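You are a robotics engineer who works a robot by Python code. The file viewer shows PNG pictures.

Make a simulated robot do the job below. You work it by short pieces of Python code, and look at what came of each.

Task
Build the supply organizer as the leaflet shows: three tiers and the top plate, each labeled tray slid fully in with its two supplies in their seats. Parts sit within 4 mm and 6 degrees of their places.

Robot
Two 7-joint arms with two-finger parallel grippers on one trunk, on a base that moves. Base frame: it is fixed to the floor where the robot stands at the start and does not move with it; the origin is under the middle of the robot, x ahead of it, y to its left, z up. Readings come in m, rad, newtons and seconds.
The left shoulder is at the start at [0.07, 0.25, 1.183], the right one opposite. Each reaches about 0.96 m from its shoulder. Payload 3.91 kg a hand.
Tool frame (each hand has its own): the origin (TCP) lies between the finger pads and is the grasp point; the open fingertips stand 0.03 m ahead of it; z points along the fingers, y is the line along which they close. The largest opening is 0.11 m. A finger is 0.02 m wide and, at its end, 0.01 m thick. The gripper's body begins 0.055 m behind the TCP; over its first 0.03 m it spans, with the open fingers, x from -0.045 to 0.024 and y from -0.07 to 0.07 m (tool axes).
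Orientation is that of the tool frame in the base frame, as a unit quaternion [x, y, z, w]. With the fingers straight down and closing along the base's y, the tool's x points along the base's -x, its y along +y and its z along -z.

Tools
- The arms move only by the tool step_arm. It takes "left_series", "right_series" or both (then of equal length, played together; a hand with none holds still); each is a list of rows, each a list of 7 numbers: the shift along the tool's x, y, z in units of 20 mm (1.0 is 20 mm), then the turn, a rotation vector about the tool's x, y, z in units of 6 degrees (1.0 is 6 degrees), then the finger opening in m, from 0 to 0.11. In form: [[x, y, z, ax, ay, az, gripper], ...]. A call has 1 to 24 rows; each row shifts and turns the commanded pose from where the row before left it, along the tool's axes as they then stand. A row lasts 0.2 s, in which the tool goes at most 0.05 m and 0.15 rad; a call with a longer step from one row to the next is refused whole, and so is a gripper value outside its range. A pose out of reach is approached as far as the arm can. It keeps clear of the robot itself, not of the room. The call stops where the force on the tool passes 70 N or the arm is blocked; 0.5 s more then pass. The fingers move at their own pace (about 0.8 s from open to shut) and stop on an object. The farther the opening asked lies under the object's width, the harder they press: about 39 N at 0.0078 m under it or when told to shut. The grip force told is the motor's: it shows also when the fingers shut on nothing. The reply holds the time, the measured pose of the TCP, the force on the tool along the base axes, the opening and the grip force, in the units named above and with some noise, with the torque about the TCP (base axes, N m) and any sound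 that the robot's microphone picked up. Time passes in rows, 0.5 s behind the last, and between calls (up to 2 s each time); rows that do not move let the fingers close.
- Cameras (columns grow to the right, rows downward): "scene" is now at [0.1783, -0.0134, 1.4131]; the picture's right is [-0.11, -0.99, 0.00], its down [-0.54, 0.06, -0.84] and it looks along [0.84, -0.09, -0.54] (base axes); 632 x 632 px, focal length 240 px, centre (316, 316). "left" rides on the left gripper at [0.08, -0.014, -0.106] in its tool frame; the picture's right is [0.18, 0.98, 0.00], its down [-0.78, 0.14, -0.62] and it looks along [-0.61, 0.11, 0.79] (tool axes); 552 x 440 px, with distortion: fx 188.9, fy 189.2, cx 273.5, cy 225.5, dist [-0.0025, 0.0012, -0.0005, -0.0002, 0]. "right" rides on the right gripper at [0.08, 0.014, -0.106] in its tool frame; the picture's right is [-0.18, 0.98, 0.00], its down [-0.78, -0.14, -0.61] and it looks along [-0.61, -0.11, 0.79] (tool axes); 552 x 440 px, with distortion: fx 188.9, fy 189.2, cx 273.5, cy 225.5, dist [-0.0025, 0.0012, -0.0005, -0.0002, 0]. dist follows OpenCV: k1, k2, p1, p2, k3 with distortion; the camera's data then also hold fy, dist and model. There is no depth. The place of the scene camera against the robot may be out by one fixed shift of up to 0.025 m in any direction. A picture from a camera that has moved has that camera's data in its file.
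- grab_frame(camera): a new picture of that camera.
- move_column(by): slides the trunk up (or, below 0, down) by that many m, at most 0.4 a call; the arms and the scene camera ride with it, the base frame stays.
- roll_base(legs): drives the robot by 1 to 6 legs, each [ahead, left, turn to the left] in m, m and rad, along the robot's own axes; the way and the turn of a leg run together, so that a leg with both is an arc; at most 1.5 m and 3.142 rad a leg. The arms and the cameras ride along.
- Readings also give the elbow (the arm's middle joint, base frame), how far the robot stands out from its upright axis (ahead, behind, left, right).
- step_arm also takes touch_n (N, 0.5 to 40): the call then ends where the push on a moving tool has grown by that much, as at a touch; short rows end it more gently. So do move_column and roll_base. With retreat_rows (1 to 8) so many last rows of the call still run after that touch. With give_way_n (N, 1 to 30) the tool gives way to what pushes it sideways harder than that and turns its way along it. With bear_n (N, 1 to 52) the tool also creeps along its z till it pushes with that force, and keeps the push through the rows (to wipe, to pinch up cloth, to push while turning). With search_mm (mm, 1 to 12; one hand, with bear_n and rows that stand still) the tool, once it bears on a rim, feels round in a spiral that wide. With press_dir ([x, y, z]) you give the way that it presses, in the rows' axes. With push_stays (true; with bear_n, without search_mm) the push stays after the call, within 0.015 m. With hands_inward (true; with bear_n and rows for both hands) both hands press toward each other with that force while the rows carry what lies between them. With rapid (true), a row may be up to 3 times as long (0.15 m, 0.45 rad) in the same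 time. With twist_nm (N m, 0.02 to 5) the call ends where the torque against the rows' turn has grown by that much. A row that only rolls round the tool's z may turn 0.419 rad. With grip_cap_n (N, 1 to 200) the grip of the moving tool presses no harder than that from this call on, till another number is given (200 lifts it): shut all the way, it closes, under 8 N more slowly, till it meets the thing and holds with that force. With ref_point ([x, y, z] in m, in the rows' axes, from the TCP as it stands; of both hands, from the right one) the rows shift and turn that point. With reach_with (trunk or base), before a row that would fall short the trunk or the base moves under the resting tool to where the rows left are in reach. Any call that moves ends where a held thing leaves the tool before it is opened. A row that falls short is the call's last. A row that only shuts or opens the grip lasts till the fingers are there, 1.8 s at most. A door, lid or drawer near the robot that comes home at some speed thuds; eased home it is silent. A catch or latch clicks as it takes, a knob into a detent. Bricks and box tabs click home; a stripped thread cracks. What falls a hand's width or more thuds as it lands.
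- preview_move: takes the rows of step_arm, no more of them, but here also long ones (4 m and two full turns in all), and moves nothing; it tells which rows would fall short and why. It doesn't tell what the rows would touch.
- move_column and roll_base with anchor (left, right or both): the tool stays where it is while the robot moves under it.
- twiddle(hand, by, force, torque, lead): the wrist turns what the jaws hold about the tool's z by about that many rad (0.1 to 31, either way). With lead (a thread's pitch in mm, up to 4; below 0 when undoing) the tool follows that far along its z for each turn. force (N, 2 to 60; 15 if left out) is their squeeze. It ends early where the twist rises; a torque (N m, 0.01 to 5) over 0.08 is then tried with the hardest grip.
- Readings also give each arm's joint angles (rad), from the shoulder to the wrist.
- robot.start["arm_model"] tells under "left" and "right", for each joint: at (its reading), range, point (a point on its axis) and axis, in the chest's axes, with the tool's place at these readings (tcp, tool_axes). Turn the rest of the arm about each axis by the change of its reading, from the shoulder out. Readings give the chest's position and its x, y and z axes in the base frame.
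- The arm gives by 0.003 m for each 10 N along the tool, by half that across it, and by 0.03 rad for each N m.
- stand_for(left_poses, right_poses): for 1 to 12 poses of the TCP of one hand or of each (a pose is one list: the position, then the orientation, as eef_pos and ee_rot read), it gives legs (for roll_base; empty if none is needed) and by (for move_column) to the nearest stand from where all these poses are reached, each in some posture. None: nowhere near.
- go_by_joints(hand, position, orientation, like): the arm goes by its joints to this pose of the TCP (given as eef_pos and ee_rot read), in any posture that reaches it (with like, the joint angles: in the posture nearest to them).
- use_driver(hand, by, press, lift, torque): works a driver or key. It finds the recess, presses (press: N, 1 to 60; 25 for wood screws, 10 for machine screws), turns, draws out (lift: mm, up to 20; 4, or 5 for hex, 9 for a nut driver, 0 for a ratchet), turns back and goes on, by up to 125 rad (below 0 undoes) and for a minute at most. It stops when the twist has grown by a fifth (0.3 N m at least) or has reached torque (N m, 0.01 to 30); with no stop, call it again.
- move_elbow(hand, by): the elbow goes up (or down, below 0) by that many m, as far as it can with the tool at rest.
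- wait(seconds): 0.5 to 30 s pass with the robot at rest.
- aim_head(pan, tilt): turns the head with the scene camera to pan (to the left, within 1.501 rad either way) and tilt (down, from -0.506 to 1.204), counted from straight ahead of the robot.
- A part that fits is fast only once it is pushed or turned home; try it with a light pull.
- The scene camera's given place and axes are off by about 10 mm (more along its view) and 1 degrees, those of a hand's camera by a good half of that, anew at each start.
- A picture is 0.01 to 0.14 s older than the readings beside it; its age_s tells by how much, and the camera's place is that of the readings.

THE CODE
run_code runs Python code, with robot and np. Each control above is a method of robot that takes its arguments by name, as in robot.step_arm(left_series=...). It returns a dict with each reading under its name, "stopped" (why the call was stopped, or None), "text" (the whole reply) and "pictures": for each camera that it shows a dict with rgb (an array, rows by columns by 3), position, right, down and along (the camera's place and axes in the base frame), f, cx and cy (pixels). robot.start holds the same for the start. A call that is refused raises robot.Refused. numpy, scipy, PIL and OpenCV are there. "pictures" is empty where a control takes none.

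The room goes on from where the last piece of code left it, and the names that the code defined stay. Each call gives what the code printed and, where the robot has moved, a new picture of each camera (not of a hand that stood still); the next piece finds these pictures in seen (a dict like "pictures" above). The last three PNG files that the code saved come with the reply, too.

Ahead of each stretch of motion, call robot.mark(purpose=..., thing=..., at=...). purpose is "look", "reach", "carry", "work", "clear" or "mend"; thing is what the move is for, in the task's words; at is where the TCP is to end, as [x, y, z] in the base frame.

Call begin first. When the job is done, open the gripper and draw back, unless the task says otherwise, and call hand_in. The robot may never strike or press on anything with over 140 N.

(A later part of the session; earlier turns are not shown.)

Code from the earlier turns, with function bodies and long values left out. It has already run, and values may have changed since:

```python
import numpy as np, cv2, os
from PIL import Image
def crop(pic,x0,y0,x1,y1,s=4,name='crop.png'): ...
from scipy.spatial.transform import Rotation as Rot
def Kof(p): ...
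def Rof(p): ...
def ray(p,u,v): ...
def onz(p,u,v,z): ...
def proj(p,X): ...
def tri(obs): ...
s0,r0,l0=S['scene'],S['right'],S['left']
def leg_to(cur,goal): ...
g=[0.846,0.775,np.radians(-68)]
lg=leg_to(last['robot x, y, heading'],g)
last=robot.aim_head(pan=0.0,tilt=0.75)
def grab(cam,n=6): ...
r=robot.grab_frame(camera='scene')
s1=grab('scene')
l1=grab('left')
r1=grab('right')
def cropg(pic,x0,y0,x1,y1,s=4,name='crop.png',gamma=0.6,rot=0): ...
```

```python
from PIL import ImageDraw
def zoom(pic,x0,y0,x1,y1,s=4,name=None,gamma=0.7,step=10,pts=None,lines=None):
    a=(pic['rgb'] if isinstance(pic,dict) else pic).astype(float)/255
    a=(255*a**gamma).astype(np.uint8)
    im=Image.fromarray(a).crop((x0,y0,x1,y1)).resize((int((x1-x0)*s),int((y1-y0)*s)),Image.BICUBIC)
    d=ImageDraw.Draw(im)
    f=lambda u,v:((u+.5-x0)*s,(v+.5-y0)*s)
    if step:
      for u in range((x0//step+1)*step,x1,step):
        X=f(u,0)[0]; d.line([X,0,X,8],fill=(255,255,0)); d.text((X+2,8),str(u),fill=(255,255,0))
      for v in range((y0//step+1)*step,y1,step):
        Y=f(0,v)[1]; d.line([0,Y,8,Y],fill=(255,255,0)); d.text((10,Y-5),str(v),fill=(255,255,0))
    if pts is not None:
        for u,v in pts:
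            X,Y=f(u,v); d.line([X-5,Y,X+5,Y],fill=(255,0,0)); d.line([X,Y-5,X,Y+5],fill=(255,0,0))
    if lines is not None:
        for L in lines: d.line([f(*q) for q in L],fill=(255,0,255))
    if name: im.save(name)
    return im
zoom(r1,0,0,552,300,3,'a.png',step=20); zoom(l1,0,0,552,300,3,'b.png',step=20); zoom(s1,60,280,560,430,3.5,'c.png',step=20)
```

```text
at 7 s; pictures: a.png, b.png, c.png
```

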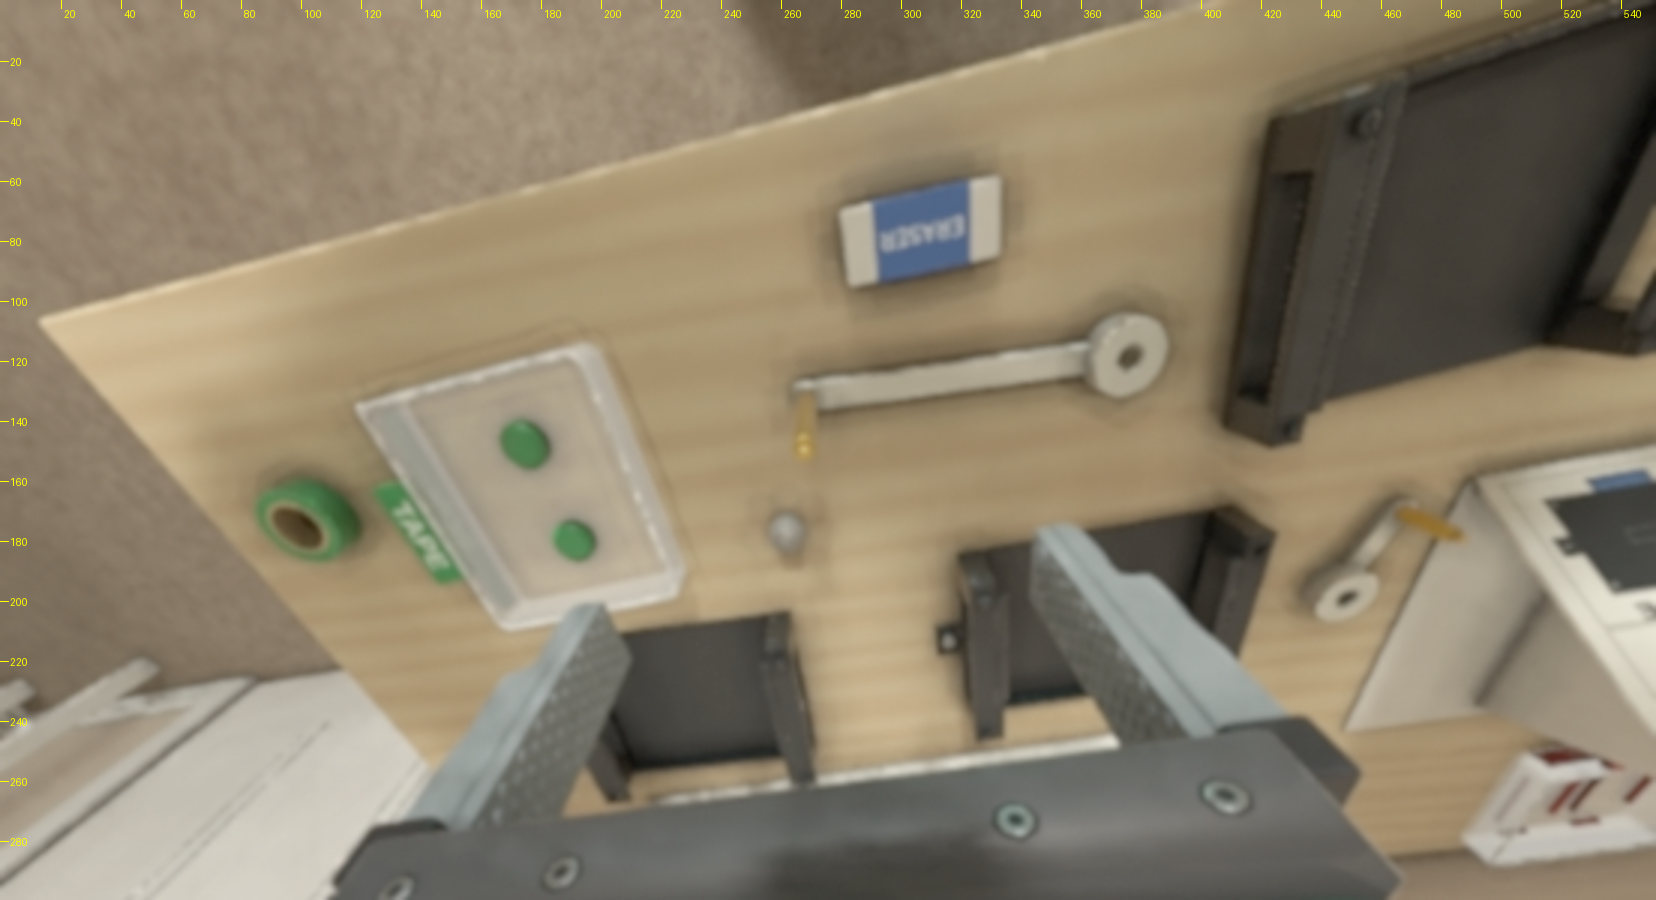

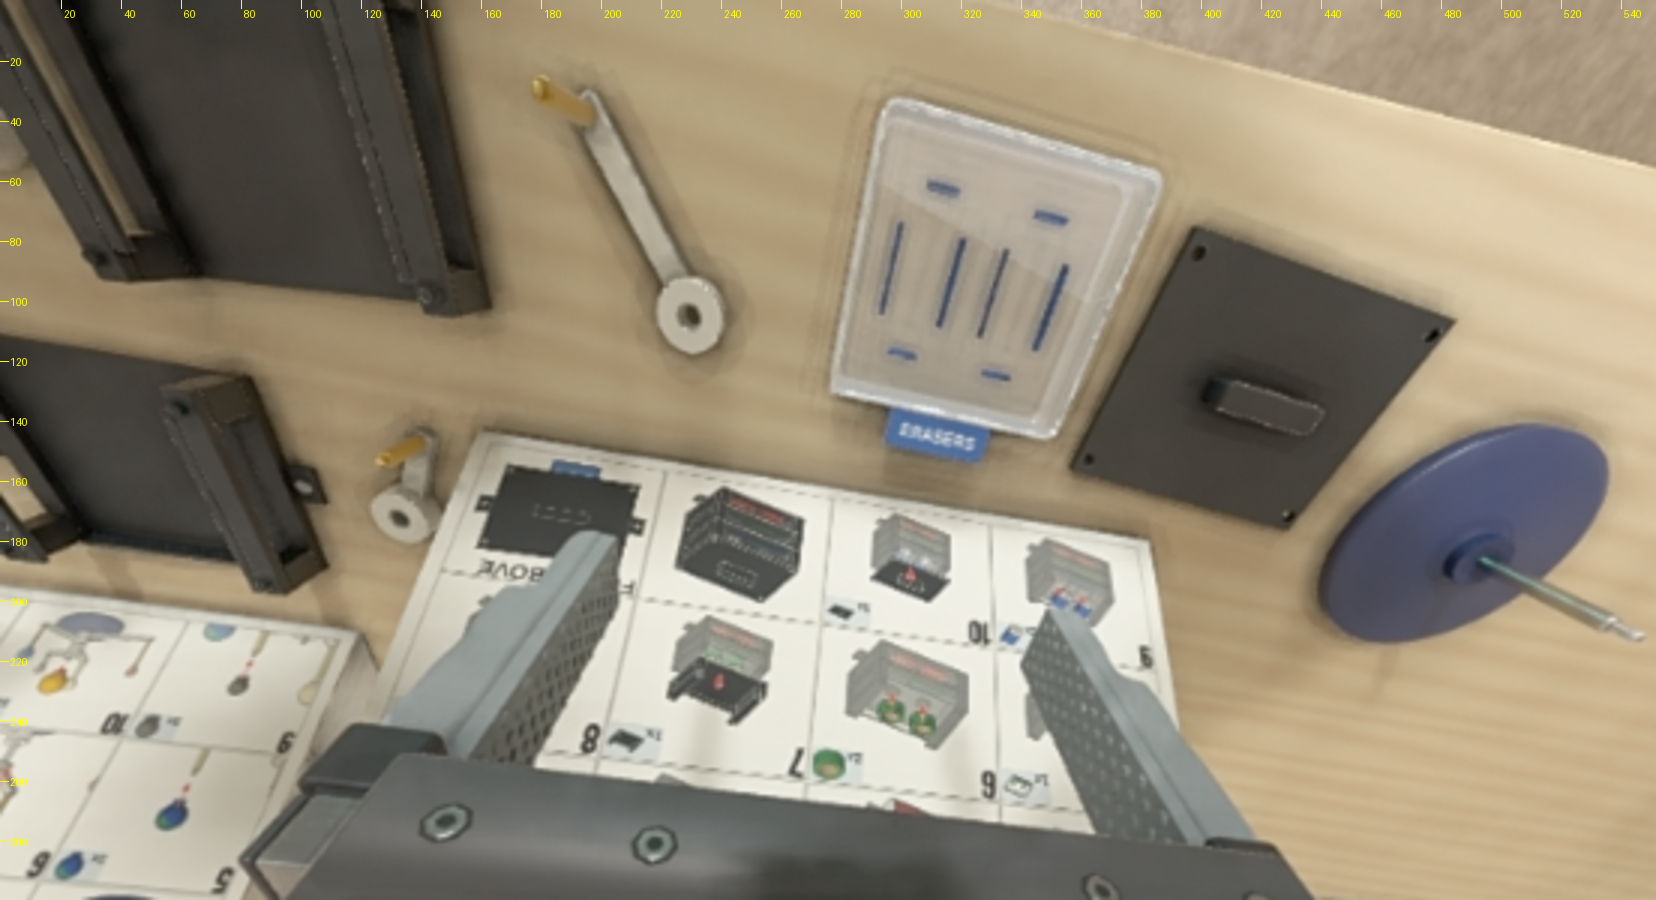

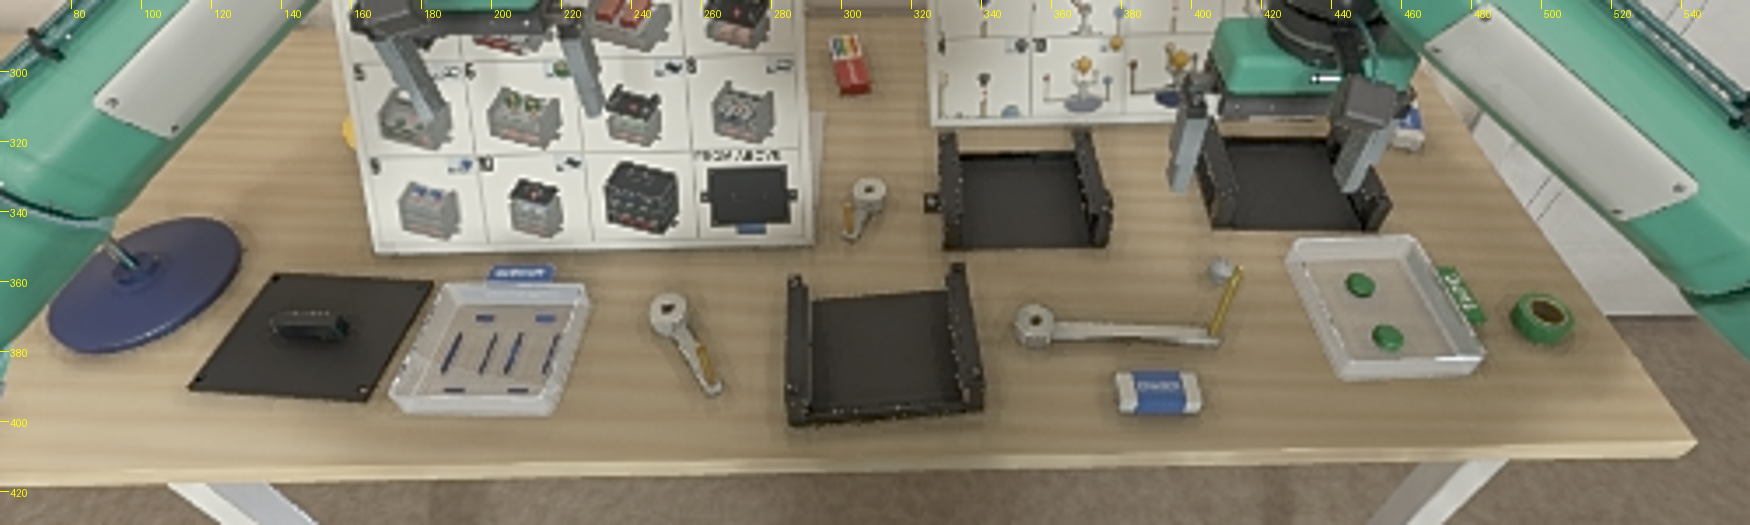

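```python
from scipy.optimize import least_squares
PICS={}; OBS={}
CAL={'scene':np.zeros(6),'left':np.zeros(6),'right':np.zeros(6)}
def reg(name,p,cam):
    p['cam']=cam; PICS[name]=p; return p
for n,p,c in [('s0',s0,'scene'),('l0',l0,'left'),('r0',r0,'right'),('s1',s1,'scene'),('l1',l1,'left'),('r1',r1,'right')]: reg(n,p,c)
def cor(p,c=None):
    c=CAL[p['cam']] if c is None else c
    R=Rof(p); q=dict(p); q['position']=np.array(p['position'])+R@c[:3]
    R2=R@Rot.from_rotvec(c[3:6]).as_matrix(); q['right'],q['down'],q['along']=R2.T; return q
def add(pn,d,s=1,x0=0,y0=0):
    for k,(X,Y) in d.items():
        OBS.setdefault(k,{})[pn]=((X/s-.5+x0,Y/s-.5+y0) if s!=1 else (X,Y))
add('r1',dict(c1=(40,320),pegN=(525,444),pegF=(574,540),tape1=(296,527),hubA=(1130,356),hubB=(1347,598),lugR=(948,640),er1=(921,231),lfBR=(1476,480),ball=(786,531),pinA=(804,450)),3)
add('l1',dict(hubB=(400,518),hubC=(689,315),lugL=(304,485),lfBR=(483,432),lfBL=(1150,541),bNR=(943,188),bNL=(1051,218),bFR=(902,354),bFL=(996,375),pNR=(1195,226),pNL=(1455,321),pFR=(1071,467),pFL=(1289,529),plBL=(360,633)),3)
add('s1',dict(c1=(1697,440),pegN=(1388,337),pegF=(1360,285),tape1=(1547,311),hubA=(1035,320),hubB=(869,188),hubC=(669,308),lugL=(932,203),er1=(1158,386),lfBR=(813,245),lfBL=(375,254),ball=(1220,269),bNR=(518,390),bNL=(454,390),bFR=(545,319),bFL=(485,318),pNR=(367,401),pNL=(188,387),pFR=(433,281),pFL=(273,273),plBL=(932,126),pinA=(1239,268)),3.5,60,280)
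add('s0',dict(pegN=(560,895),pegF=(698,831),hubA=(368,383),hubB=(580,142),hubC=(253,60),lugR=(752,413),er1=(278,558),ball=(621,590),lfBR=(456,145),plBL=(810,163)),9,210,305)
add('r0',dict(pegN=(487,172),pegF=(451,188),tape1=(488,96))); add('l0',dict(pegN=(163.5,156),pegF=(137.5,163),tape1=(92,62)))
add('s0',dict(tape1=(492,974),lfTR=(456,300),lfTL=(347,213),plTL=(629,305),plTR=(897,466),cray1=(540,478)),4,170,190)
add('s1',dict(lfTR=(888,102)),6,140,240); add('s1',dict(plTL=(274,66),plTR=(869,50)),5,270,220)
def fproj(p,X):
    c=(np.atleast_2d(X)-p['position'])@np.array([p['right'],p['down'],p['along']]).T
    x=c[:,0]/c[:,2]; y=c[:,1]/c[:,2]
    if 'dist' in p:
        k1,k2,p1,p2,k3=p['dist']; r2=x*x+y*y; f=1+k1*r2+k2*r2*r2
        x,y=x*f+2*p1*x*y+p2*(r2+2*x*x),y*f+p1*(r2+2*y*y)+2*p2*x*y
    return np.c_[p['f']*x+p['cx'],p.get('fy',p['f'])*y+p['cy']]
PTS={}
def BA(verbose=True,sig=0.6):
    keys=[k for k in OBS if len(OBS[k])>=2]; cams=list(CAL); pn=sorted({n for k in keys for n in OBS[k]})
    X0=[tri([(cor(PICS[n]),*uv) for n,uv in OBS[k].items()])[0] for k in keys]
    x0=np.r_[np.concatenate([CAL[c] for c in cams]),np.zeros(6*len(pn)),np.ravel(X0)]
    pri={'scene':[.02]*3+[.015]*3,'left':[.004]*3+[.008]*3,'right':[.004]*3+[.008]*3}
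    idx={n:[i for i,k in enumerate(keys) if n in OBS[k]] for n in pn}
    uv={n:np.array([OBS[keys[i]][n] for i in idx[n]]) for n in pn}
    def res(x,det=False):
        C={c:x[6*i:6*i+6] for i,c in enumerate(cams)}; E=x[18:18+6*len(pn)].reshape(-1,6); X=x[18+6*len(pn):].reshape(-1,3)
        r=[];D={}
        for j,n in enumerate(pn):
            q=cor(PICS[n],C[PICS[n]['cam']]+E[j]); e=fproj(q,X[idx[n]])-uv[n]; r.append(e.ravel()/sig); D[n]=e
            r.append(E[j]/(np.array([.002]*3+[.002]*3) if PICS[n]['cam']=='scene' else np.array([.0004]*3+[.0012]*3)))
        for c in cams: r.append(C[c]/pri[c])
        return D if det else np.concatenate(r)
    s=least_squares(res,x0,loss='soft_l1',x_scale=0.01); x=s.x
    cov=np.linalg.inv(s.jac.T@s.jac); sd=np.sqrt(np.diag(cov))
    for i,c in enumerate(cams): CAL[c]=x[6*i:6*i+6].copy(); print(c,CAL[c],'+-',sd[6*i:6*i+6])
    for k,X in zip(keys,x[18+6*len(pn):].reshape(-1,3)): PTS[k]=X
    if verbose:
        for n,e in res(x,True).items(): print(n,'rms',np.sqrt((e**2).mean()).round(2),[(keys[i],ee.round(1)) for i,ee in zip(idx[n],e) if np.abs(ee).max()>1.2])
BA()
for k,v in PTS.items(): print(k,v)
e=[onz(cor(r1),40/3-.5,320/3-.5,.765),onz(cor(r1),1175/3,0,.765),onz(cor(l1),1040/3,0,.765),onz(cor(l1),551,168/3-.5,.765)]
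print(np.array(e)); print(np.degrees(np.arctan2(*(e[3]-e[0])[1::-1])), np.degrees(np.arctan2(*(PTS['lugL']-PTS['lugR'])[1::-1])))
```

```text
scene [-0.0107 -0.0027 -0.0092  0.0014 -0.0173  0.0163] +- [0.006  0.005  0.0051 0.005  0.005  0.0047]
left [ 0.001   0.0005  0.0008 -0.0017  0.0004  0.0022] +- [0.0034 0.0031 0.0031 0.0065 0.0055 0.0057]
right [ 0.0017  0.0006  0.001   0.0037  0.0034 -0.0019] +- [0.0027 0.0031 0.0029 0.0073 0.0041 0.0044]
l0 rms 0.1 []
l1 rms 0.07 []
r0 rms 0.24 []
r1 rms 0.18 []
s0 rms 0.22 []
s1 rms 0.19 []
c1 [0.4705 0.1167 0.7592]
pegN [0.6928 0.1076 0.7671]
pegF [0.7144 0.0582 0.7679]
tape1 [0.5726 0.0422 0.7815]
hubA [0.9755 0.2081 0.78  ]
hubB [1.1698 0.1181 0.7795]
lugR [0.9522 0.032  0.7628]
er1 [0.8677 0.2321 0.7782]
lfBR [1.1982 0.1912 0.766 ]
ball [0.8344 0.0896 0.7726]
pinA [0.8337 0.1611 0.8634]
hubC [1.2795 0.3119 0.7819]
lugL [1.1101 0.0999 0.7661]
lfBL [1.5876 0.3536 0.7695]
bNR [1.3589 0.4191 0.7699]
bNL [1.4102 0.4382 0.7686]
bFR [1.3835 0.3543 0.7698]
bFL [1.4333 0.3736 0.7715]
pNR [1.4714 0.4727 0.7692]
pNL [1.6189 0.5186 0.7735]
pFR [1.5042 0.3604 0.775 ]
pFL [1.6551 0.4068 0.773 ]
plBL [ 1.1505 -0.005   0.7657]
lfTR [1.2558 0.0495 1.028 ]
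plTL [ 1.2079 -0.147   1.0274]
plTR [ 0.8162 -0.3094  1.027 ]
[[0.4768 0.1188 0.765 ]
 [0.9397 0.3132 0.765 ]
 [1.3568 0.4862 0.765 ]
 [1.6379 0.6    0.765 ]]
22.50992921215788 23.24766265889625
at 7 s; pictures: none, as the robot has not moved
```

```python
A0=np.radians(22.5-90); RT=Rot.from_euler('z',A0).as_matrix(); OT=np.array([0.4705,0.1167,0])
def W(p): return np.asarray(p,float)@RT.T+OT
def T(p): return (np.asarray(p,float)-OT)@RT
for k,v in PTS.items(): print(k,T(v))
print('robot',T([*last['robot x, y, heading'][:2],0]),'L',T(last['left_eef_pos']),'R',T(last['right_eef_pos']))
def tz(p,X,Y,z,s=1,x0=0,y0=0):
    if s!=1: X,Y=X/s-.5+x0,Y/s-.5+y0
    return T(onz(cor(p),X,Y,z))
def ortho(p,xr,yr,z,res=0.0005,name=None,gamma=0.65,step=0.02,pts=None,lines=None):
    xs=np.arange(xr[1],xr[0],-res); ys=np.arange(yr[1],yr[0],-res)
    G=np.stack(np.broadcast_arrays(xs[:,None],ys[None,:],z),-1).reshape(-1,3)
    q=cor(p); Gw=W(G); uv=fproj(q,Gw); uv[(Gw-q['position'])@q['along']<0.01]=-10
    uv=uv.reshape(len(xs),len(ys),2).astype(np.float32)
    a=cv2.remap(p['rgb'],uv[...,0],uv[...,1],cv2.INTER_CUBIC)
    im=Image.fromarray((255*(a/255.)**gamma).astype(np.uint8)); d=ImageDraw.Draw(im)
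    f=lambda x,y:((yr[1]-y)/res,(xr[1]-x)/res)
    for x in np.arange(np.ceil(xr[0]/step)*step,xr[1],step):
        Y=f(x,0)[1]; d.line([0,Y,8,Y],fill=(255,255,0)); d.text((10,Y-5),'%.3f'%x,fill=(255,255,0))
    for y in np.arange(np.ceil(yr[0]/step)*step,yr[1],step):
        X=f(0,y)[0]; d.line([X,0,X,8],fill=(255,255,0)); d.text((X-12,9),'%.3f'%y,fill=(255,255,0))
    for q_ in (pts if pts is not None else []):
        X,Y=f(*q_[:2]); d.line([X-5,Y,X+5,Y],fill=(255,0,0)); d.line([X,Y-5,X,Y+5],fill=(255,0,0))
    for L in (lines or []): d.line([f(*q_[:2]) for q_ in L],fill=(255,0,255))
    if name: im.save(name)
    return im
ortho(s1,(-0.05,0.65),(-0.05,1.45),0.765,0.001,'a.png',step=0.05)
ortho(s0,(-0.05,0.65),(-0.05,1.45),0.765,0.001,'b.png',step=0.05)
ortho(r1,(-0.05,0.65),(-0.05,1.45),0.765,0.001,'c.png',step=0.05)
```

```text
c1 [0.     0.     0.7592]
pegN [0.0934 0.2019 0.7671]
pegF [0.1474 0.203  0.7679]
tape1 [0.1078 0.0658 0.7815]
hubA [0.1088 0.5015 0.78  ]
hubB [0.2663 0.6466 0.7795]
lugR [0.2625 0.4126 0.7628]
er1 [0.0454 0.4111 0.7782]
lfBR [0.2097 0.7008 0.766 ]
ball [0.1643 0.3258 0.7726]
pinA [0.098  0.3525 0.8634]
hubC [0.1293 0.8222 0.7819]
lugL [0.2603 0.5845 0.7661]
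lfBL [0.2086 1.1227 0.7695]
bNR [0.0606 0.9365 0.7699]
bNL [0.0626 0.9913 0.7686]
bFR [0.1299 0.9345 0.7698]
bFL [0.1311 0.9878 0.7715]
pNR [0.0541 1.061  0.7692]
pNL [0.0682 1.2148 0.7735]
pFR [0.1705 1.0483 0.775 ]
pFL [0.1853 1.2055 0.773 ]
plBL [0.3727 0.5816 0.7657]
lfTR [0.3626 0.6998 1.028 ]
plTL [0.5258 0.5803 1.0274]
plTR [0.526  0.1563 1.027 ]
robot [-0.4635  0.606   0.    ] L [0.1662 0.8947 1.0128] R [0.1179 0.3527 0.9702]
at 7 s; pictures: a.png, b.png, c.png
```

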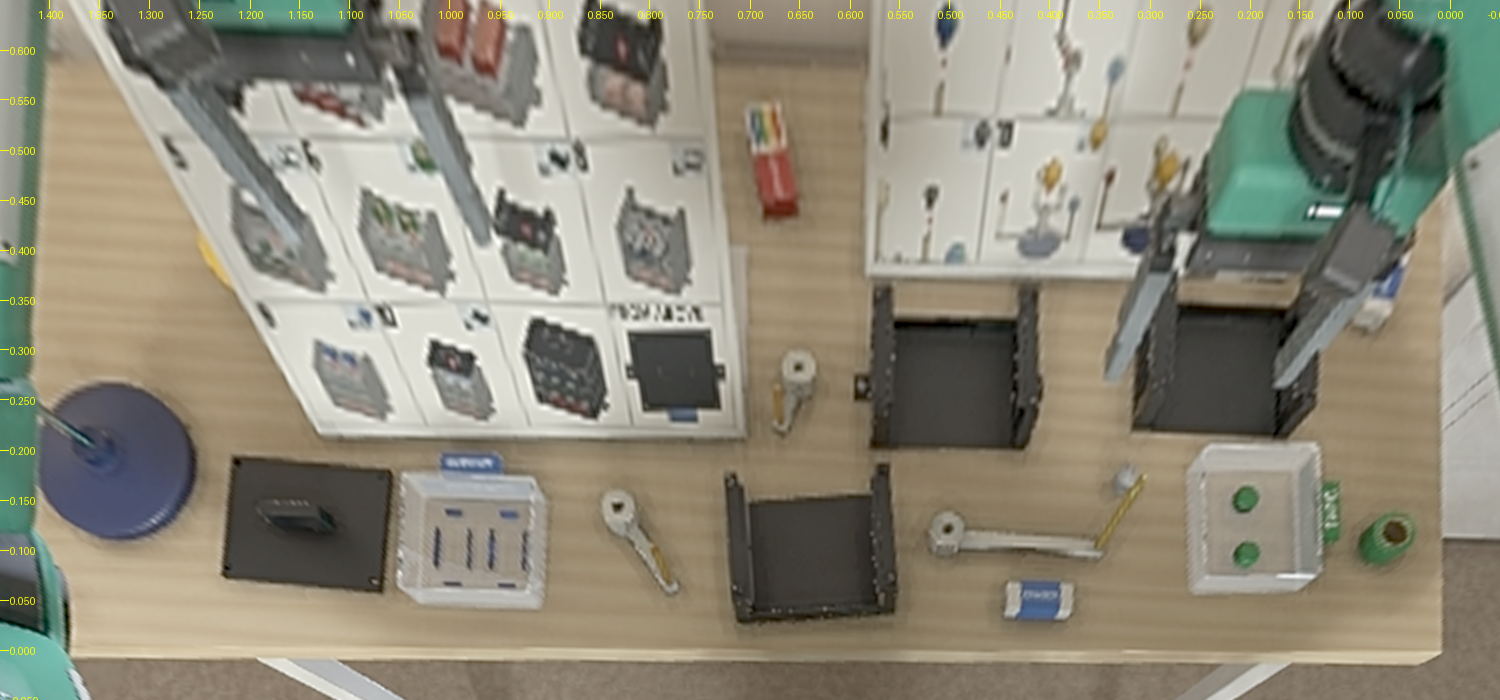

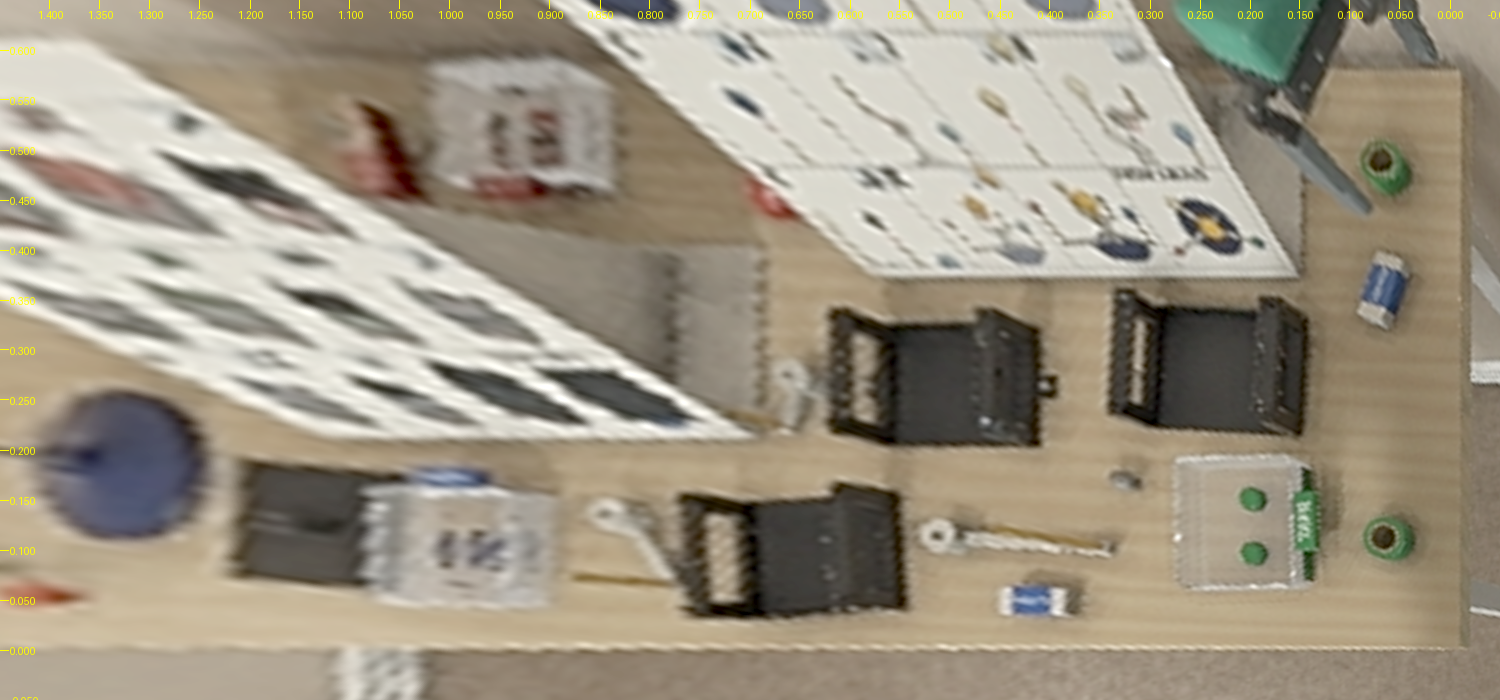

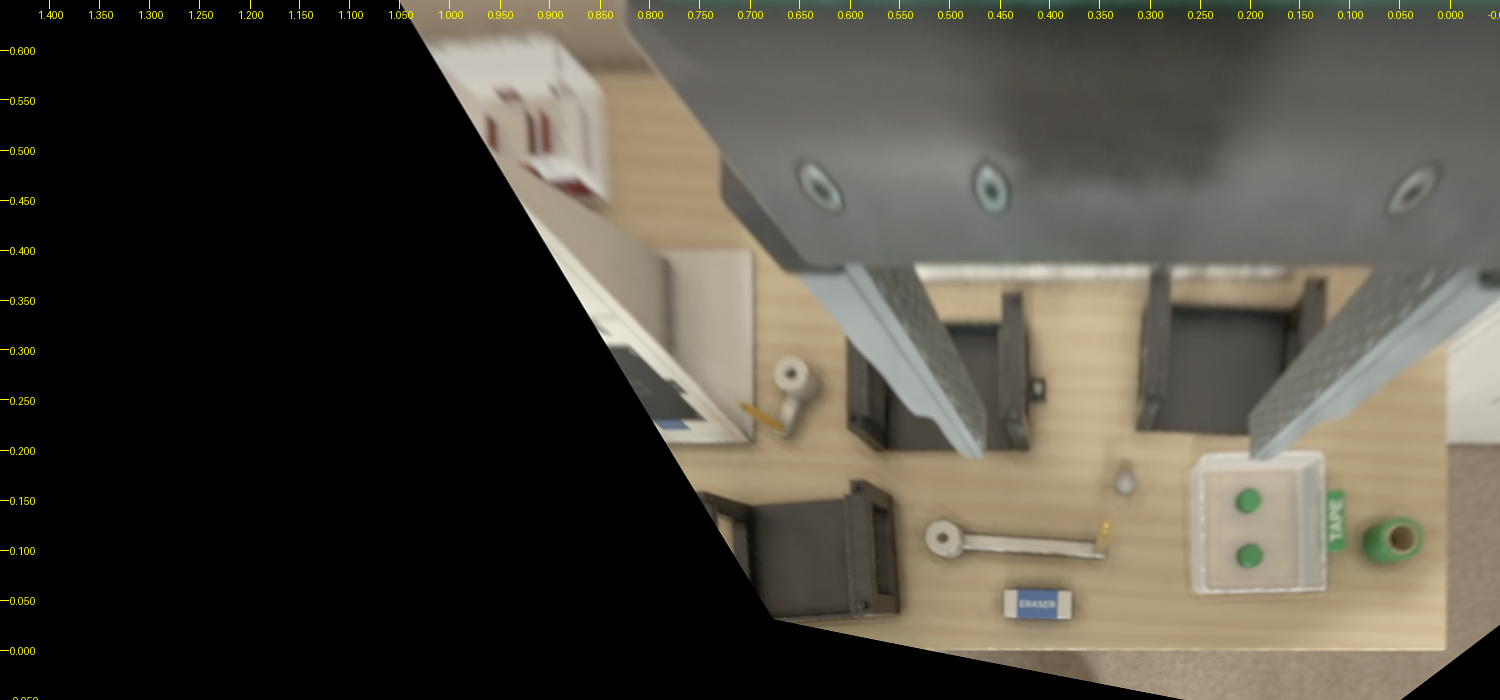

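```python
for uv in [(447,561),(355,436),(400,500)]: print('wall',tz(s0,*uv,0.0))
for uv in [(297,543),(375,488)]: print('leg',tz(s0,*uv,0.0))
for uv in [(190,470),(428,467)]: print('leg',tz(s1,*uv,0.0))
for z in (0.1,0.2,0.3,0.4): print('base front',z,tz(s1,324,522,z))
AM=robot.start['arm_model']
def fk(h,q):
    m=AM[h]; R=np.eye(3); t=np.zeros(3); P=[];Ax=[]
    for i in range(7):
        p=np.array(m['point'][i]); a=np.array(m['axis'][i]); a=a/np.linalg.norm(a)
        P.append(R@p+t); Ax.append(R@a)
        th=q[i]-m['at'][i]; K=np.array([[0,-a[2],a[1]],[a[2],0,-a[0]],[-a[1],a[0],0]]); Ri=np.eye(3)+np.sin(th)*K+(1-np.cos(th))*K@K
        t=R@(p-Ri@p)+t; R=R@Ri
    return R@np.array(m['tcp'])+t, R@np.array(m['tool_axes']).T, np.array(P), np.array(Ax)
def chestT(st=None):
    st=st or last
    return T(st['chest position']), RT.T@np.array(st['chest axes']).T
def standT(x,y,hd=0,z=1.183): return np.array([x+0.005,y,z]),Rot.from_euler('z',hd,degrees=True).as_matrix()
RD=np.diag([-1.,1,-1])
def ori(yaw=0,pitch=0,roll=0,tx=0,ty=0):
    # yaw about Z; pitch: fingers toward -x_tool; roll: fingers toward +y_tool; tx,ty: table-frame lean of fingers toward +X,+Y
    return (Rot.from_euler('yx',[-tx,ty],degrees=True)*Rot.from_euler('z',yaw,degrees=True)*Rot.from_euler('yx',[-pitch,roll],degrees=True)).as_matrix()@RD
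def ik(h,p,R,ch,q0,it=60,null=None):
    pc=ch[1].T@(np.array(p)-ch[0]); Rc=ch[1].T@R; q=np.array(q0,float); lo,hi=np.array(AM[h]['range']).T
    for k in range(it):
        x,Rx,P,Ax=fk(h,q); e=np.r_[pc-x,0.3*Rot.from_matrix(Rc@Rx.T).as_rotvec()]
        if np.linalg.norm(e)<2e-4: return q,True
        J=np.r_[np.cross(Ax,x-P).T,0.3*Ax.T]
        dq=J.T@np.linalg.solve(J@J.T+1e-4*np.eye(6),e)
        sat=((q<=lo+1e-6)&(dq<0))|((q>=hi-1e-6)&(dq>0))
        if sat.any():
            J[:,sat]=0; dq=J.T@np.linalg.solve(J@J.T+1e-4*np.eye(6),e)
        dq*=min(1,0.4/np.abs(dq).max()); q=np.clip(q+dq,lo,hi)
    return q,False
def spheres(h,q,ch):
    x,R,P,Ax=fk(h,q); S=[]
    for a in np.linspace(0,1,7): S.append([*(P[1]+(P[3]-P[1])*a),0.065])
    for a in np.linspace(0,1,14): S.append([*(P[3]+(P[5]-P[3])*a),0.06-0.015*min(1,a*1.6)])
    for a in (-0.02,0.02): S.append([*(P[5]+Ax[5]*a),0.045])
    S.append([*(x+R@[0,0,-0.135]),0.045])
    for yy in (-0.05,0,0.05):
        for zz in (-0.08,-0.10): S.append([*(x+R@[-0.01,yy,zz]),0.036])
    S.append([*(x+R@[0.085,0.0,-0.115]),0.03])
    S=np.array(S); S[:,:3]=S[:,:3]@ch[1].T+ch[0]; return S
LEAF=[(np.array([0.209,0.70,0.762]),np.array([0.154,0,0.266]),0.423),(np.array([0.373,0.156,0.762]),np.array([0.153,0,0.266]),0.425)]
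def clear(S):
    out=[]
    for o,u,w in LEAF:
        d=S[:,:3]-o; a=np.clip(d@u/(u@u),0,1); b=np.clip(d[:,1],0,w)
        out.append((np.linalg.norm(d-a[:,None]*u-b[:,None]*np.array([0,1,0]),axis=1)-S[:,3]).min())
    out.append((0.60-S[:,0]-S[:,3]).min()); return np.array(out)
ch=chestT(); q=last['left_joint angles']; x,R,P,Ax=fk('left',q); print(ch[1]@x+ch[0],T(last['left_eef_pos']),ch[1]@P[3]+ch[0],T(last['left_elbow']))
Sp=spheres('left',q,ch); Sr=spheres('right',last['right_joint angles'],ch); print(clear(Sp))
im=Image.fromarray(s1['rgb']).resize((1264,1264),Image.BICUBIC); d=ImageDraw.Draw(im); c=cor(s1)
for s in np.r_[Sp,Sr]:
    w=W(s[:3]); dep=(w-c['position'])@c['along']
    if dep<0.08: continue
    u,v=fproj(c,w)[0]*2; r=s[3]*240/dep*2; d.ellipse([u-r,v-r,u+r,v+r],outline=(255,0,0))
im.save('a.png')
```

```text
wall [ 0.5923 -0.3082  0.    ]
wall [0.5829 0.324  0.    ]
wall [ 0.5795 -0.054   0.    ]
leg [0.0635 0.0477 0.    ]
leg [0.5057 0.0466 0.    ]
leg [0.0619 1.2887 0.    ]
leg [0.0533 0.077  0.    ]
base front 0.1 [-0.1617  0.6107  0.1   ]
base front 0.2 [-0.1724  0.611   0.2   ]
base front 0.3 [-0.1831  0.6113  0.3   ]
base front 0.4 [-0.1937  0.6116  0.4   ]
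[0.1623 0.8958 1.017 ] [0.1662 0.8947 1.0128] [-0.1037  1.104   1.0543] [-0.1053  1.1045  1.0517]
[0.1631 0.3962 0.3799]
at 7 s; pictures: a.png
```

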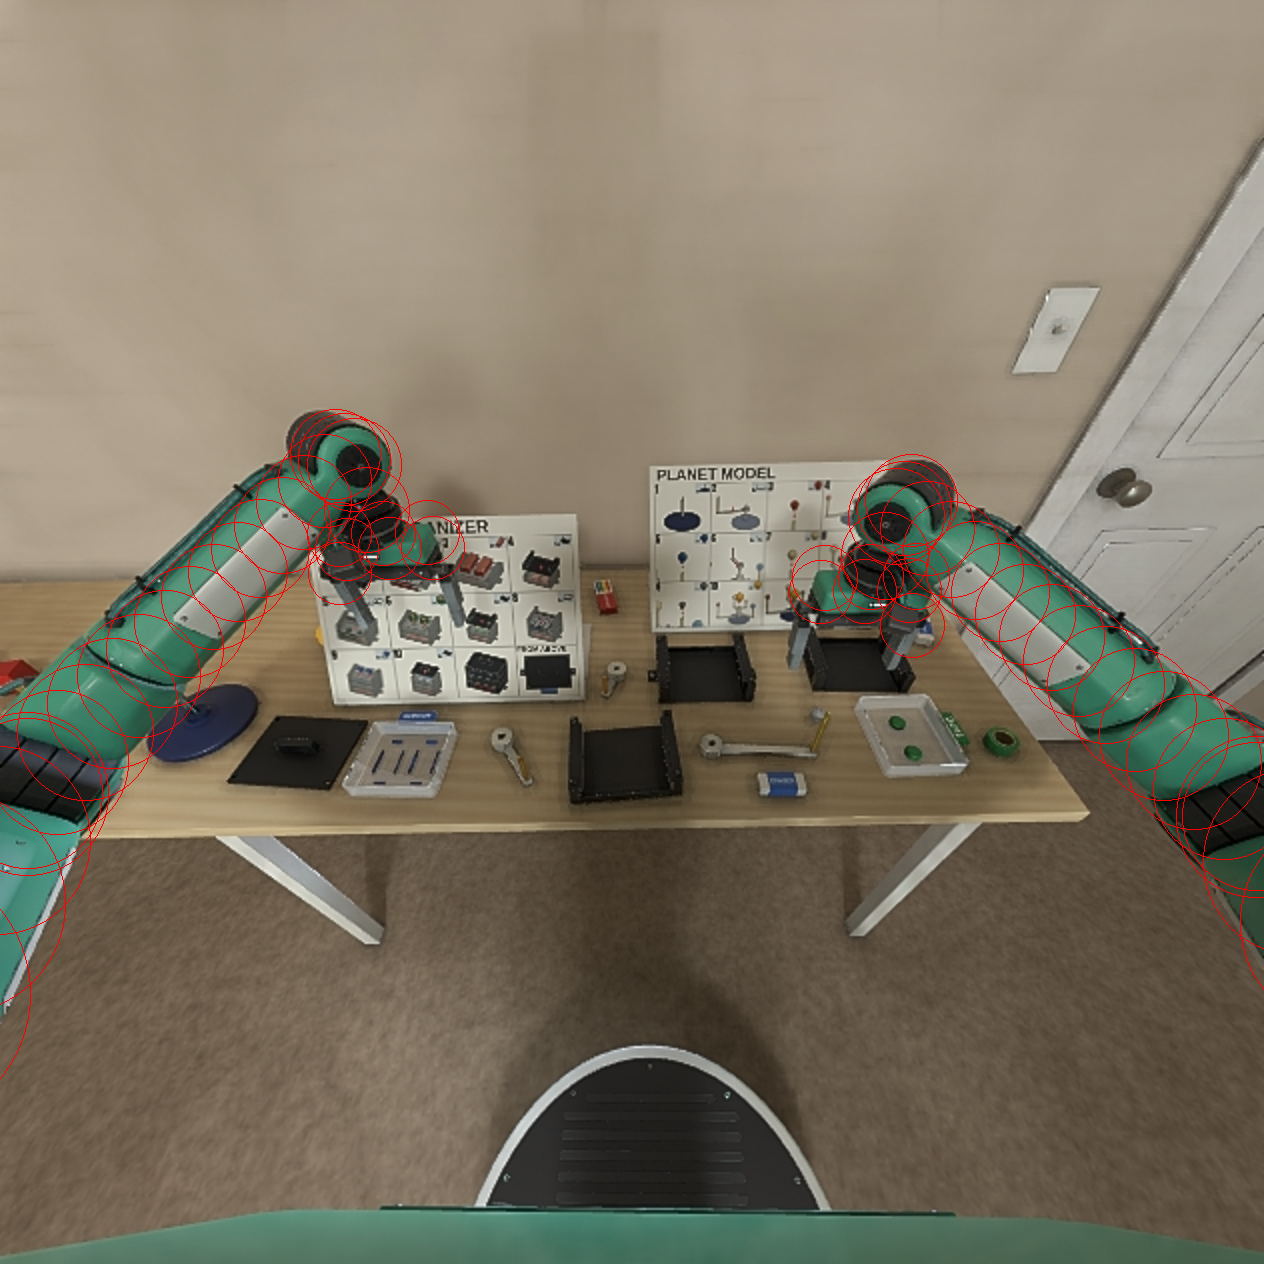

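```python
import time
rng=np.random.default_rng(0)
def swivel(h,p,R,ch,q0,n=14):
    # family of solutions along the self-motion
    q,ok=ik(h,p,R,ch,q0)
    if not ok: return []
    out=[q]; lo,hi=np.array(AM[h]['range']).T
    for sg in (1,-1):
        qq=q.copy(); prev=None
        for i in range(n):
            x,Rx,P,Ax=fk(h,qq); J=np.r_[np.cross(Ax,x-P).T,Ax.T]; v=np.linalg.svd(J)[2][-1]
            if prev is None: v=v*sg*np.sign(v[2])
            elif v@prev<0: v=-v
            prev=v; q2=qq+0.2*v
            if (q2<lo).any() or (q2>hi).any(): break
            qq,ok=ik(h,p,R,ch,q2,10)
            if not ok: break
            out.append(qq)
    return out
def best(h,p,R,ch,q0=None):
    q0=np.array(AM[h]['at']) if q0 is None else q0
    sol=[]
    for d7 in (0,1.5,-1.5):
        qq=q0.copy(); qq[6]+=d7
        sol=swivel(h,p,R,ch,qq)
        if sol: break
    if not sol: return None,None
    c=[clear(spheres(h,q,ch)).min() for q in sol]; i=int(np.argmax(c)); return c[i],sol[i]
t=time.time()
for x in (-0.2,):
  for y in (0.65,0.8,1.0):
    for hd in (0,-25):
      for z in (1.40,1.50):
        ch=standT(x,y,hd,z); o=[]
        for p,R in [((0.465,0.90,0.805),ori(90)),((0.465,0.90,0.805),ori(-90)),((0.50,0.96,0.805),ori(0)),((0.49,1.05,0.80),ori(20)),((0.485,0.675,0.80),ori(10))]:
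            c,q=best('left',p,R,ch); o.append(None if c is None else round(c,3))
        print(x,y,hd,z,o)
print(time.time()-t)
```

```text
-0.2 0.65 0 1.4 [np.float64(0.014), np.float64(0.014), np.float64(0.025), np.float64(0.011), None]
-0.2 0.65 0 1.5 [None, None, None, None, None]
-0.2 0.65 -25 1.4 [np.float64(0.038), np.float64(0.038), np.float64(0.048), np.float64(0.046), np.float64(0.028)]
-0.2 0.65 -25 1.5 [np.float64(0.037), np.float64(0.036), np.float64(0.054), np.float64(0.037), np.float64(0.028)]
-0.2 0.8 0 1.4 [np.float64(0.013), np.float64(0.013), np.float64(0.026), np.float64(0.02), None]
-0.2 0.8 0 1.5 [None, None, None, None, None]
-0.2 0.8 -25 1.4 [np.float64(0.042), np.float64(0.042), np.float64(0.041), np.float64(0.048), np.float64(0.028)]
-0.2 0.8 -25 1.5 [np.float64(0.037), np.float64(0.038), np.float64(0.047), np.float64(0.048), None]
-0.2 1.0 0 1.4 [None, None, None, np.float64(0.001), None]
-0.2 1.0 0 1.5 [None, None, None, None, None]
-0.2 1.0 -25 1.4 [np.float64(0.035), np.float64(0.035), np.float64(0.039), np.float64(0.048), None]
-0.2 1.0 -25 1.5 [np.float64(0.014), np.float64(0.014), np.float64(0.03), np.float64(0.047), None]
4.071127891540527
at 7 s; pictures: none, as the robot has not moved
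```

```python
for x in (-0.21,):
  for y in (0.65,0.75,0.85):
    for hd in (-30,-45):
      for z in (1.36,1.43,1.50):
        ch=standT(x,y,hd,z); o=[]
        for p,R in [((0.465,0.90,0.805),ori(90)),((0.465,0.90,0.805),ori(-90)),((0.49,0.96,0.805),ori(0,tx=-10)),((0.49,1.05,0.80),ori(20)),((0.485,0.675,0.80),ori(10,roll=-5)),((0.09,0.5,0.81),ori(-90)),((0.21,0.5,0.81),ori(-90)),((0.26,0.47,0.80),ori(0))]:
            c,q=best('left',p,R,ch); o.append(None if c is None else round(float(c),3))
        print(x,y,hd,z,o)
ch=standT(-0.21,0.72,-35,1.43)
for q in sorted(swivel('left',(0.465,0.90,0.805),ori(-90),ch,AM['left']['at']),key=lambda q:q[2]):
    x,R,P,Ax=fk('left',q); print(q.round(2),ch[1]@P[3]+ch[0],clear(spheres('left',q,ch)))
```

```text
-0.21 0.65 -30 1.36 [0.036, 0.035, 0.027, 0.045, 0.033, 0.188, 0.111, 0.112]
-0.21 0.65 -30 1.43 [0.039, 0.039, 0.03, 0.047, 0.033, 0.188, 0.111, 0.112]
-0.21 0.65 -30 1.5 [0.039, 0.038, 0.032, 0.038, 0.033, 0.188, 0.111, 0.112]
-0.21 0.65 -45 1.36 [0.041, 0.041, 0.028, 0.048, 0.033, 0.188, 0.111, 0.112]
-0.21 0.65 -45 1.43 [0.046, 0.046, 0.032, 0.048, 0.033, 0.188, 0.111, 0.112]
-0.21 0.65 -45 1.5 [0.045, 0.045, 0.032, 0.047, 0.033, 0.188, 0.111, 0.112]
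-0.21 0.75 -30 1.36 [0.041, 0.041, 0.023, 0.048, 0.033, 0.188, 0.111, 0.112]
-0.21 0.75 -30 1.43 [0.042, 0.042, 0.026, 0.048, 0.033, 0.188, 0.111, 0.112]
-0.21 0.75 -30 1.5 [0.039, 0.039, 0.03, 0.048, 0.033, 0.188, 0.111, 0.112]
-0.21 0.75 -45 1.36 [0.045, 0.045, 0.022, 0.048, 0.033, 0.188, 0.111, 0.112]
-0.21 0.75 -45 1.43 [0.046, 0.045, 0.027, 0.048, 0.033, 0.188, 0.111, 0.112]
-0.21 0.75 -45 1.5 [0.047, 0.047, 0.031, 0.048, 0.033, 0.188, 0.111, 0.112]
-0.21 0.85 -30 1.36 [0.044, 0.044, 0.02, 0.048, 0.033, 0.188, 0.111, 0.112]
-0.21 0.85 -30 1.43 [0.043, 0.043, 0.023, 0.048, 0.031, 0.188, 0.111, 0.112]
-0.21 0.85 -30 1.5 [0.039, 0.039, 0.026, 0.048, None, 0.188, 0.111, None]
-0.21 0.85 -45 1.36 [0.044, 0.044, 0.019, 0.048, 0.033, 0.188, 0.111, 0.112]
-0.21 0.85 -45 1.43 [0.044, 0.044, 0.022, 0.048, 0.033, 0.188, 0.111, 0.112]
-0.21 0.85 -45 1.5 [0.046, 0.046, 0.026, 0.048, 0.033, 0.188, 0.111, 0.112]
[ 1.25  0.91 -2.5   1.27  1.8  -0.39 -0.64] [0.363  1.0036 1.3359] [0.0434 0.2662 0.049 ]
[ 1.19  0.95 -2.37  1.27  1.69 -0.45 -0.62] [0.3545 1.0214 1.3272] [0.0419 0.2666 0.049 ]
[ 1.11  0.99 -2.22  1.27  1.6  -0.51 -0.61] [0.3451 1.0377 1.3175] [0.0401 0.2668 0.049 ]
[ 1.03  1.02 -2.07  1.27  1.53 -0.57 -0.61] [0.3352 1.0519 1.3071] [0.0369 0.2668 0.049 ]
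[ 0.93  1.04 -1.92  1.27  1.46 -0.63 -0.61] [0.3249 1.0641 1.2963] [0.0337 0.2667 0.049 ]
[ 0.84  1.06 -1.77  1.27  1.41 -0.68 -0.63] [0.3144 1.0745 1.2852] [0.0303 0.2664 0.049 ]
[ 0.74  1.06 -1.61  1.27  1.35 -0.73 -0.64] [0.3036 1.0833 1.2737] [0.0269 0.2662 0.049 ]
[ 0.64  1.06 -1.45  1.27  1.3  -0.78 -0.66] [0.2925 1.0907 1.2618] [0.0234 0.2658 0.049 ]
[ 0.54  1.05 -1.3   1.27  1.24 -0.83 -0.68] [0.2807 1.0968 1.2492] [0.019  0.2655 0.049 ]
[ 0.45  1.03 -1.14  1.27  1.19 -0.88 -0.71] [0.2682 1.1016 1.2357] [0.0133 0.265  0.049 ]
[ 0.36  1.01 -0.99  1.27  1.13 -0.94 -0.74] [0.2546 1.1049 1.2212] [0.0072 0.2646 0.0491]
[ 0.27  0.97 -0.83  1.27  1.07 -0.99 -0.77] [0.24   1.1062 1.2053] [0.0006 0.264  0.049 ]
[ 0.2   0.92 -0.68  1.27  1.01 -1.05 -0.81] [0.2242 1.1051 1.1881] [-0.0066  0.2634  0.049 ]
[ 0.14  0.87 -0.54  1.27  0.93 -1.11 -0.86] [0.2074 1.1011 1.1696] [-0.0143  0.2626  0.049 ]
[ 0.09  0.8  -0.39  1.27  0.86 -1.17 -0.91] [0.1898 1.0936 1.1503] [-0.0222  0.2618  0.049 ]
[ 0.05  0.73 -0.26  1.27  0.77 -1.23 -0.97] [0.1721 1.082  1.1307] [-0.0303  0.261   0.049 ]
[ 0.03  0.65 -0.13  1.27  0.68 -1.29 -1.04] [0.155  1.0662 1.1117] [-0.0378  0.2601  0.049 ]
[ 0.02  0.57 -0.01  1.27  0.58 -1.35 -1.12] [0.1393 1.0464 1.094 ] [-0.0422  0.2593  0.049 ]
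[ 0.03  0.48  0.11  1.27  0.48 -1.39 -1.2 ] [0.1255 1.023  1.0784] [-0.0435  0.2585  0.049 ]
[ 0.05  0.4   0.23  1.27  0.38 -1.43 -1.28] [0.1142 0.9966 1.0653] [-0.0445  0.2577  0.049 ]
[ 0.07  0.32  0.34  1.27  0.27 -1.46 -1.37] [0.1057 0.968  1.0553] [-0.0448  0.2571  0.049 ]
[ 0.11  0.24  0.45  1.27  0.17 -1.48 -1.46] [0.1003 0.9378 1.0484] [-0.0444  0.2566  0.049 ]
[ 0.15  0.17  0.57  1.27  0.06 -1.49 -1.55] [0.0979 0.9069 1.045 ] [-0.0443  0.2563  0.049 ]
[ 0.2   0.1   0.68  1.27 -0.05 -1.49 -1.64] [0.0986 0.8758 1.0448] [-0.0445  0.2562  0.049 ]
[ 0.25  0.04  0.8   1.27 -0.16 -1.48 -1.73] [0.1023 0.8453 1.048 ] [-0.045   0.2562  0.049 ]
at 7 s; pictures: none, as the robot has not moved
```

```python
from scipy.spatial.transform import Slerp
def pose(h,st=None):
    st=st or last
    return T(st[h+'_eef_pos']), RT.T@Rot.from_quat(st[h+'_ee_rot']).as_matrix()
def ypr(R):
    M=R@RD; a=Rot.from_matrix(M).as_euler('ZXY',degrees=True); return np.array([a[0],-a[2],a[1]]).round(2)
GRIP={'left':0.11,'right':0.11}
def path(p0,R0,g0,wps,v=0.045,w=0.135,blend=0.04,n=None,ease=True):
    # wps: (pos,R or None,grip or None); rounded polyline sampled into rows
    P=[np.array(p0,float)];Rs=[R0];G=[g0]
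    for wp in wps:
        P.append(np.array(wp[0],float)); Rs.append(wp[1] if len(wp)>1 and wp[1] is not None else Rs[-1]); G.append(wp[2] if len(wp)>2 and wp[2] is not None else G[-1])
    P=np.array(P); L=np.linalg.norm(np.diff(P,axis=0),axis=1)
    An=np.array([Rot.from_matrix(Rs[i].T@Rs[i+1]).magnitude() for i in range(len(L))])
    D=np.maximum(np.maximum(L/v,An/w),1e-3); tt=np.r_[0,np.cumsum(D)]; sl=Slerp(tt,Rot.from_matrix(np.array(Rs)))
    def pos(t):
        x=np.array([np.interp(t,tt,P[:,k]) for k in range(3)])
        for i in range(1,len(P)-1):
            b=min(blend/v,D[i-1]/2,D[i]/2)
            if abs(t-tt[i])<b: x=x+((P[i+1]-P[i])/D[i]-(P[i]-P[i-1])/D[i-1])*(b-abs(t-tt[i]))**2/(4*b)
        return x
    N=int(np.ceil(tt[-1]+(1.0 if ease and tt[-1]>1.5 else 0))); N=max(N,n or 1)
    wt=np.ones(N)
    if ease and N>=3: wt[0]=wt[-1]=0.5
    ts=np.cumsum(wt)/wt.sum()*tt[-1]; ts[-1]=tt[-1]
    return [(pos(t),sl(min(t,tt[-1])).as_matrix(),float(np.interp(t,tt,G))) for t in ts]
def torows(p0,R0,seq):
    rows=[];p,R=p0,R0
    for q,Rq,g in seq:
        rows.append([*map(float,R.T@(q-p)/0.02),*map(float,Rot.from_matrix(R.T@Rq).as_rotvec()/np.radians(6)),float(np.clip(g,0,0.11))]); p,R=q,Rq
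    return rows
def show(hs=('left','right')):
    for h in hs:
        p,R=pose(h); print(h,'p',p,'ypr',ypr(R),'w',last[h+'_width'],'gf',last[h+'_grasp_force'],'F',(np.array(last[h+'_ft_force'])@RT).round(1),'M',(np.array(last[h+'_torque'])@RT).round(2),'q',np.round(last[h+'_joint angles'],2),'elb',T(last[h+'_elbow']).round(3),'clr',clear(spheres(h,last[h+'_joint angles'],chestT())).round(3))
    known=set(robot.start.keys())
    ex=[l for l in last['text'].split('\n') if l.split(':')[0] not in known]
    print('t',last.get('time'),'stopped',last['stopped'],ex,'chest',T(last['chest position']).round(3))
def mkrows(h,wps,hold=0,**k):
    p,R=pose(h); seq=path(p,R,GRIP[h],wps,**k); seq+= [seq[-1]]*hold; return torows(p,R,seq)
def preview(h,wps,**k):
    rows=mkrows(h,wps,**k); print(len(rows),robot.preview_move(**{h+'_series':rows[:24]})['text'])
def go(h,wps,hold=0,v=0.045,w=0.135,blend=0.04,n=None,ease=True,quiet=False,**kw):
    global last
    rows=mkrows(h,wps,hold=hold,v=v,w=w,blend=blend,n=n,ease=ease)
    for i in range(0,len(rows),24):
        last=robot.step_arm(**{h+'_series':rows[i:i+24]},**kw); GRIP[h]=rows[i:i+24][-1][6]
        if last['stopped']: break
    if not quiet: show([h])
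    return last
def mark(purpose,thing,at): robot.mark(purpose=purpose,thing=thing,at=[float(x) for x in W(at)])
def snap(cam,name,n=5): return reg(name,grab(cam,n),cam)
wp=[((0.245,0.925,1.02),ori(0,37))]
preview('left',wp)
mark('look','leaflet',wp[-1][0]); go('left',wp)
l2=snap('left','l2',8)
cropg(l2,60,0,500,300,3.5,'a.png',1.2,180)
```

```text
6 every row is in reach
left p [0.2433 0.9264 1.021 ] ypr [-0.12 36.99  0.08] w 0.1101 gf 0.0 F [ 0.   0.1 -0.3] M [-0.02 -0.02  0.  ] q [ 1.    0.85 -0.79  1.77  0.84 -1.44  0.67] elb [-0.145  1.142  1.044] clr [0.139 0.397 0.365]
t 9.8 stopped None ["left joints allow a turn about the tool's z of: [3.84, -3.491]"] chest [-0.459  0.607  1.18 ]
at 10 s; pictures: scene, left, a.png
```

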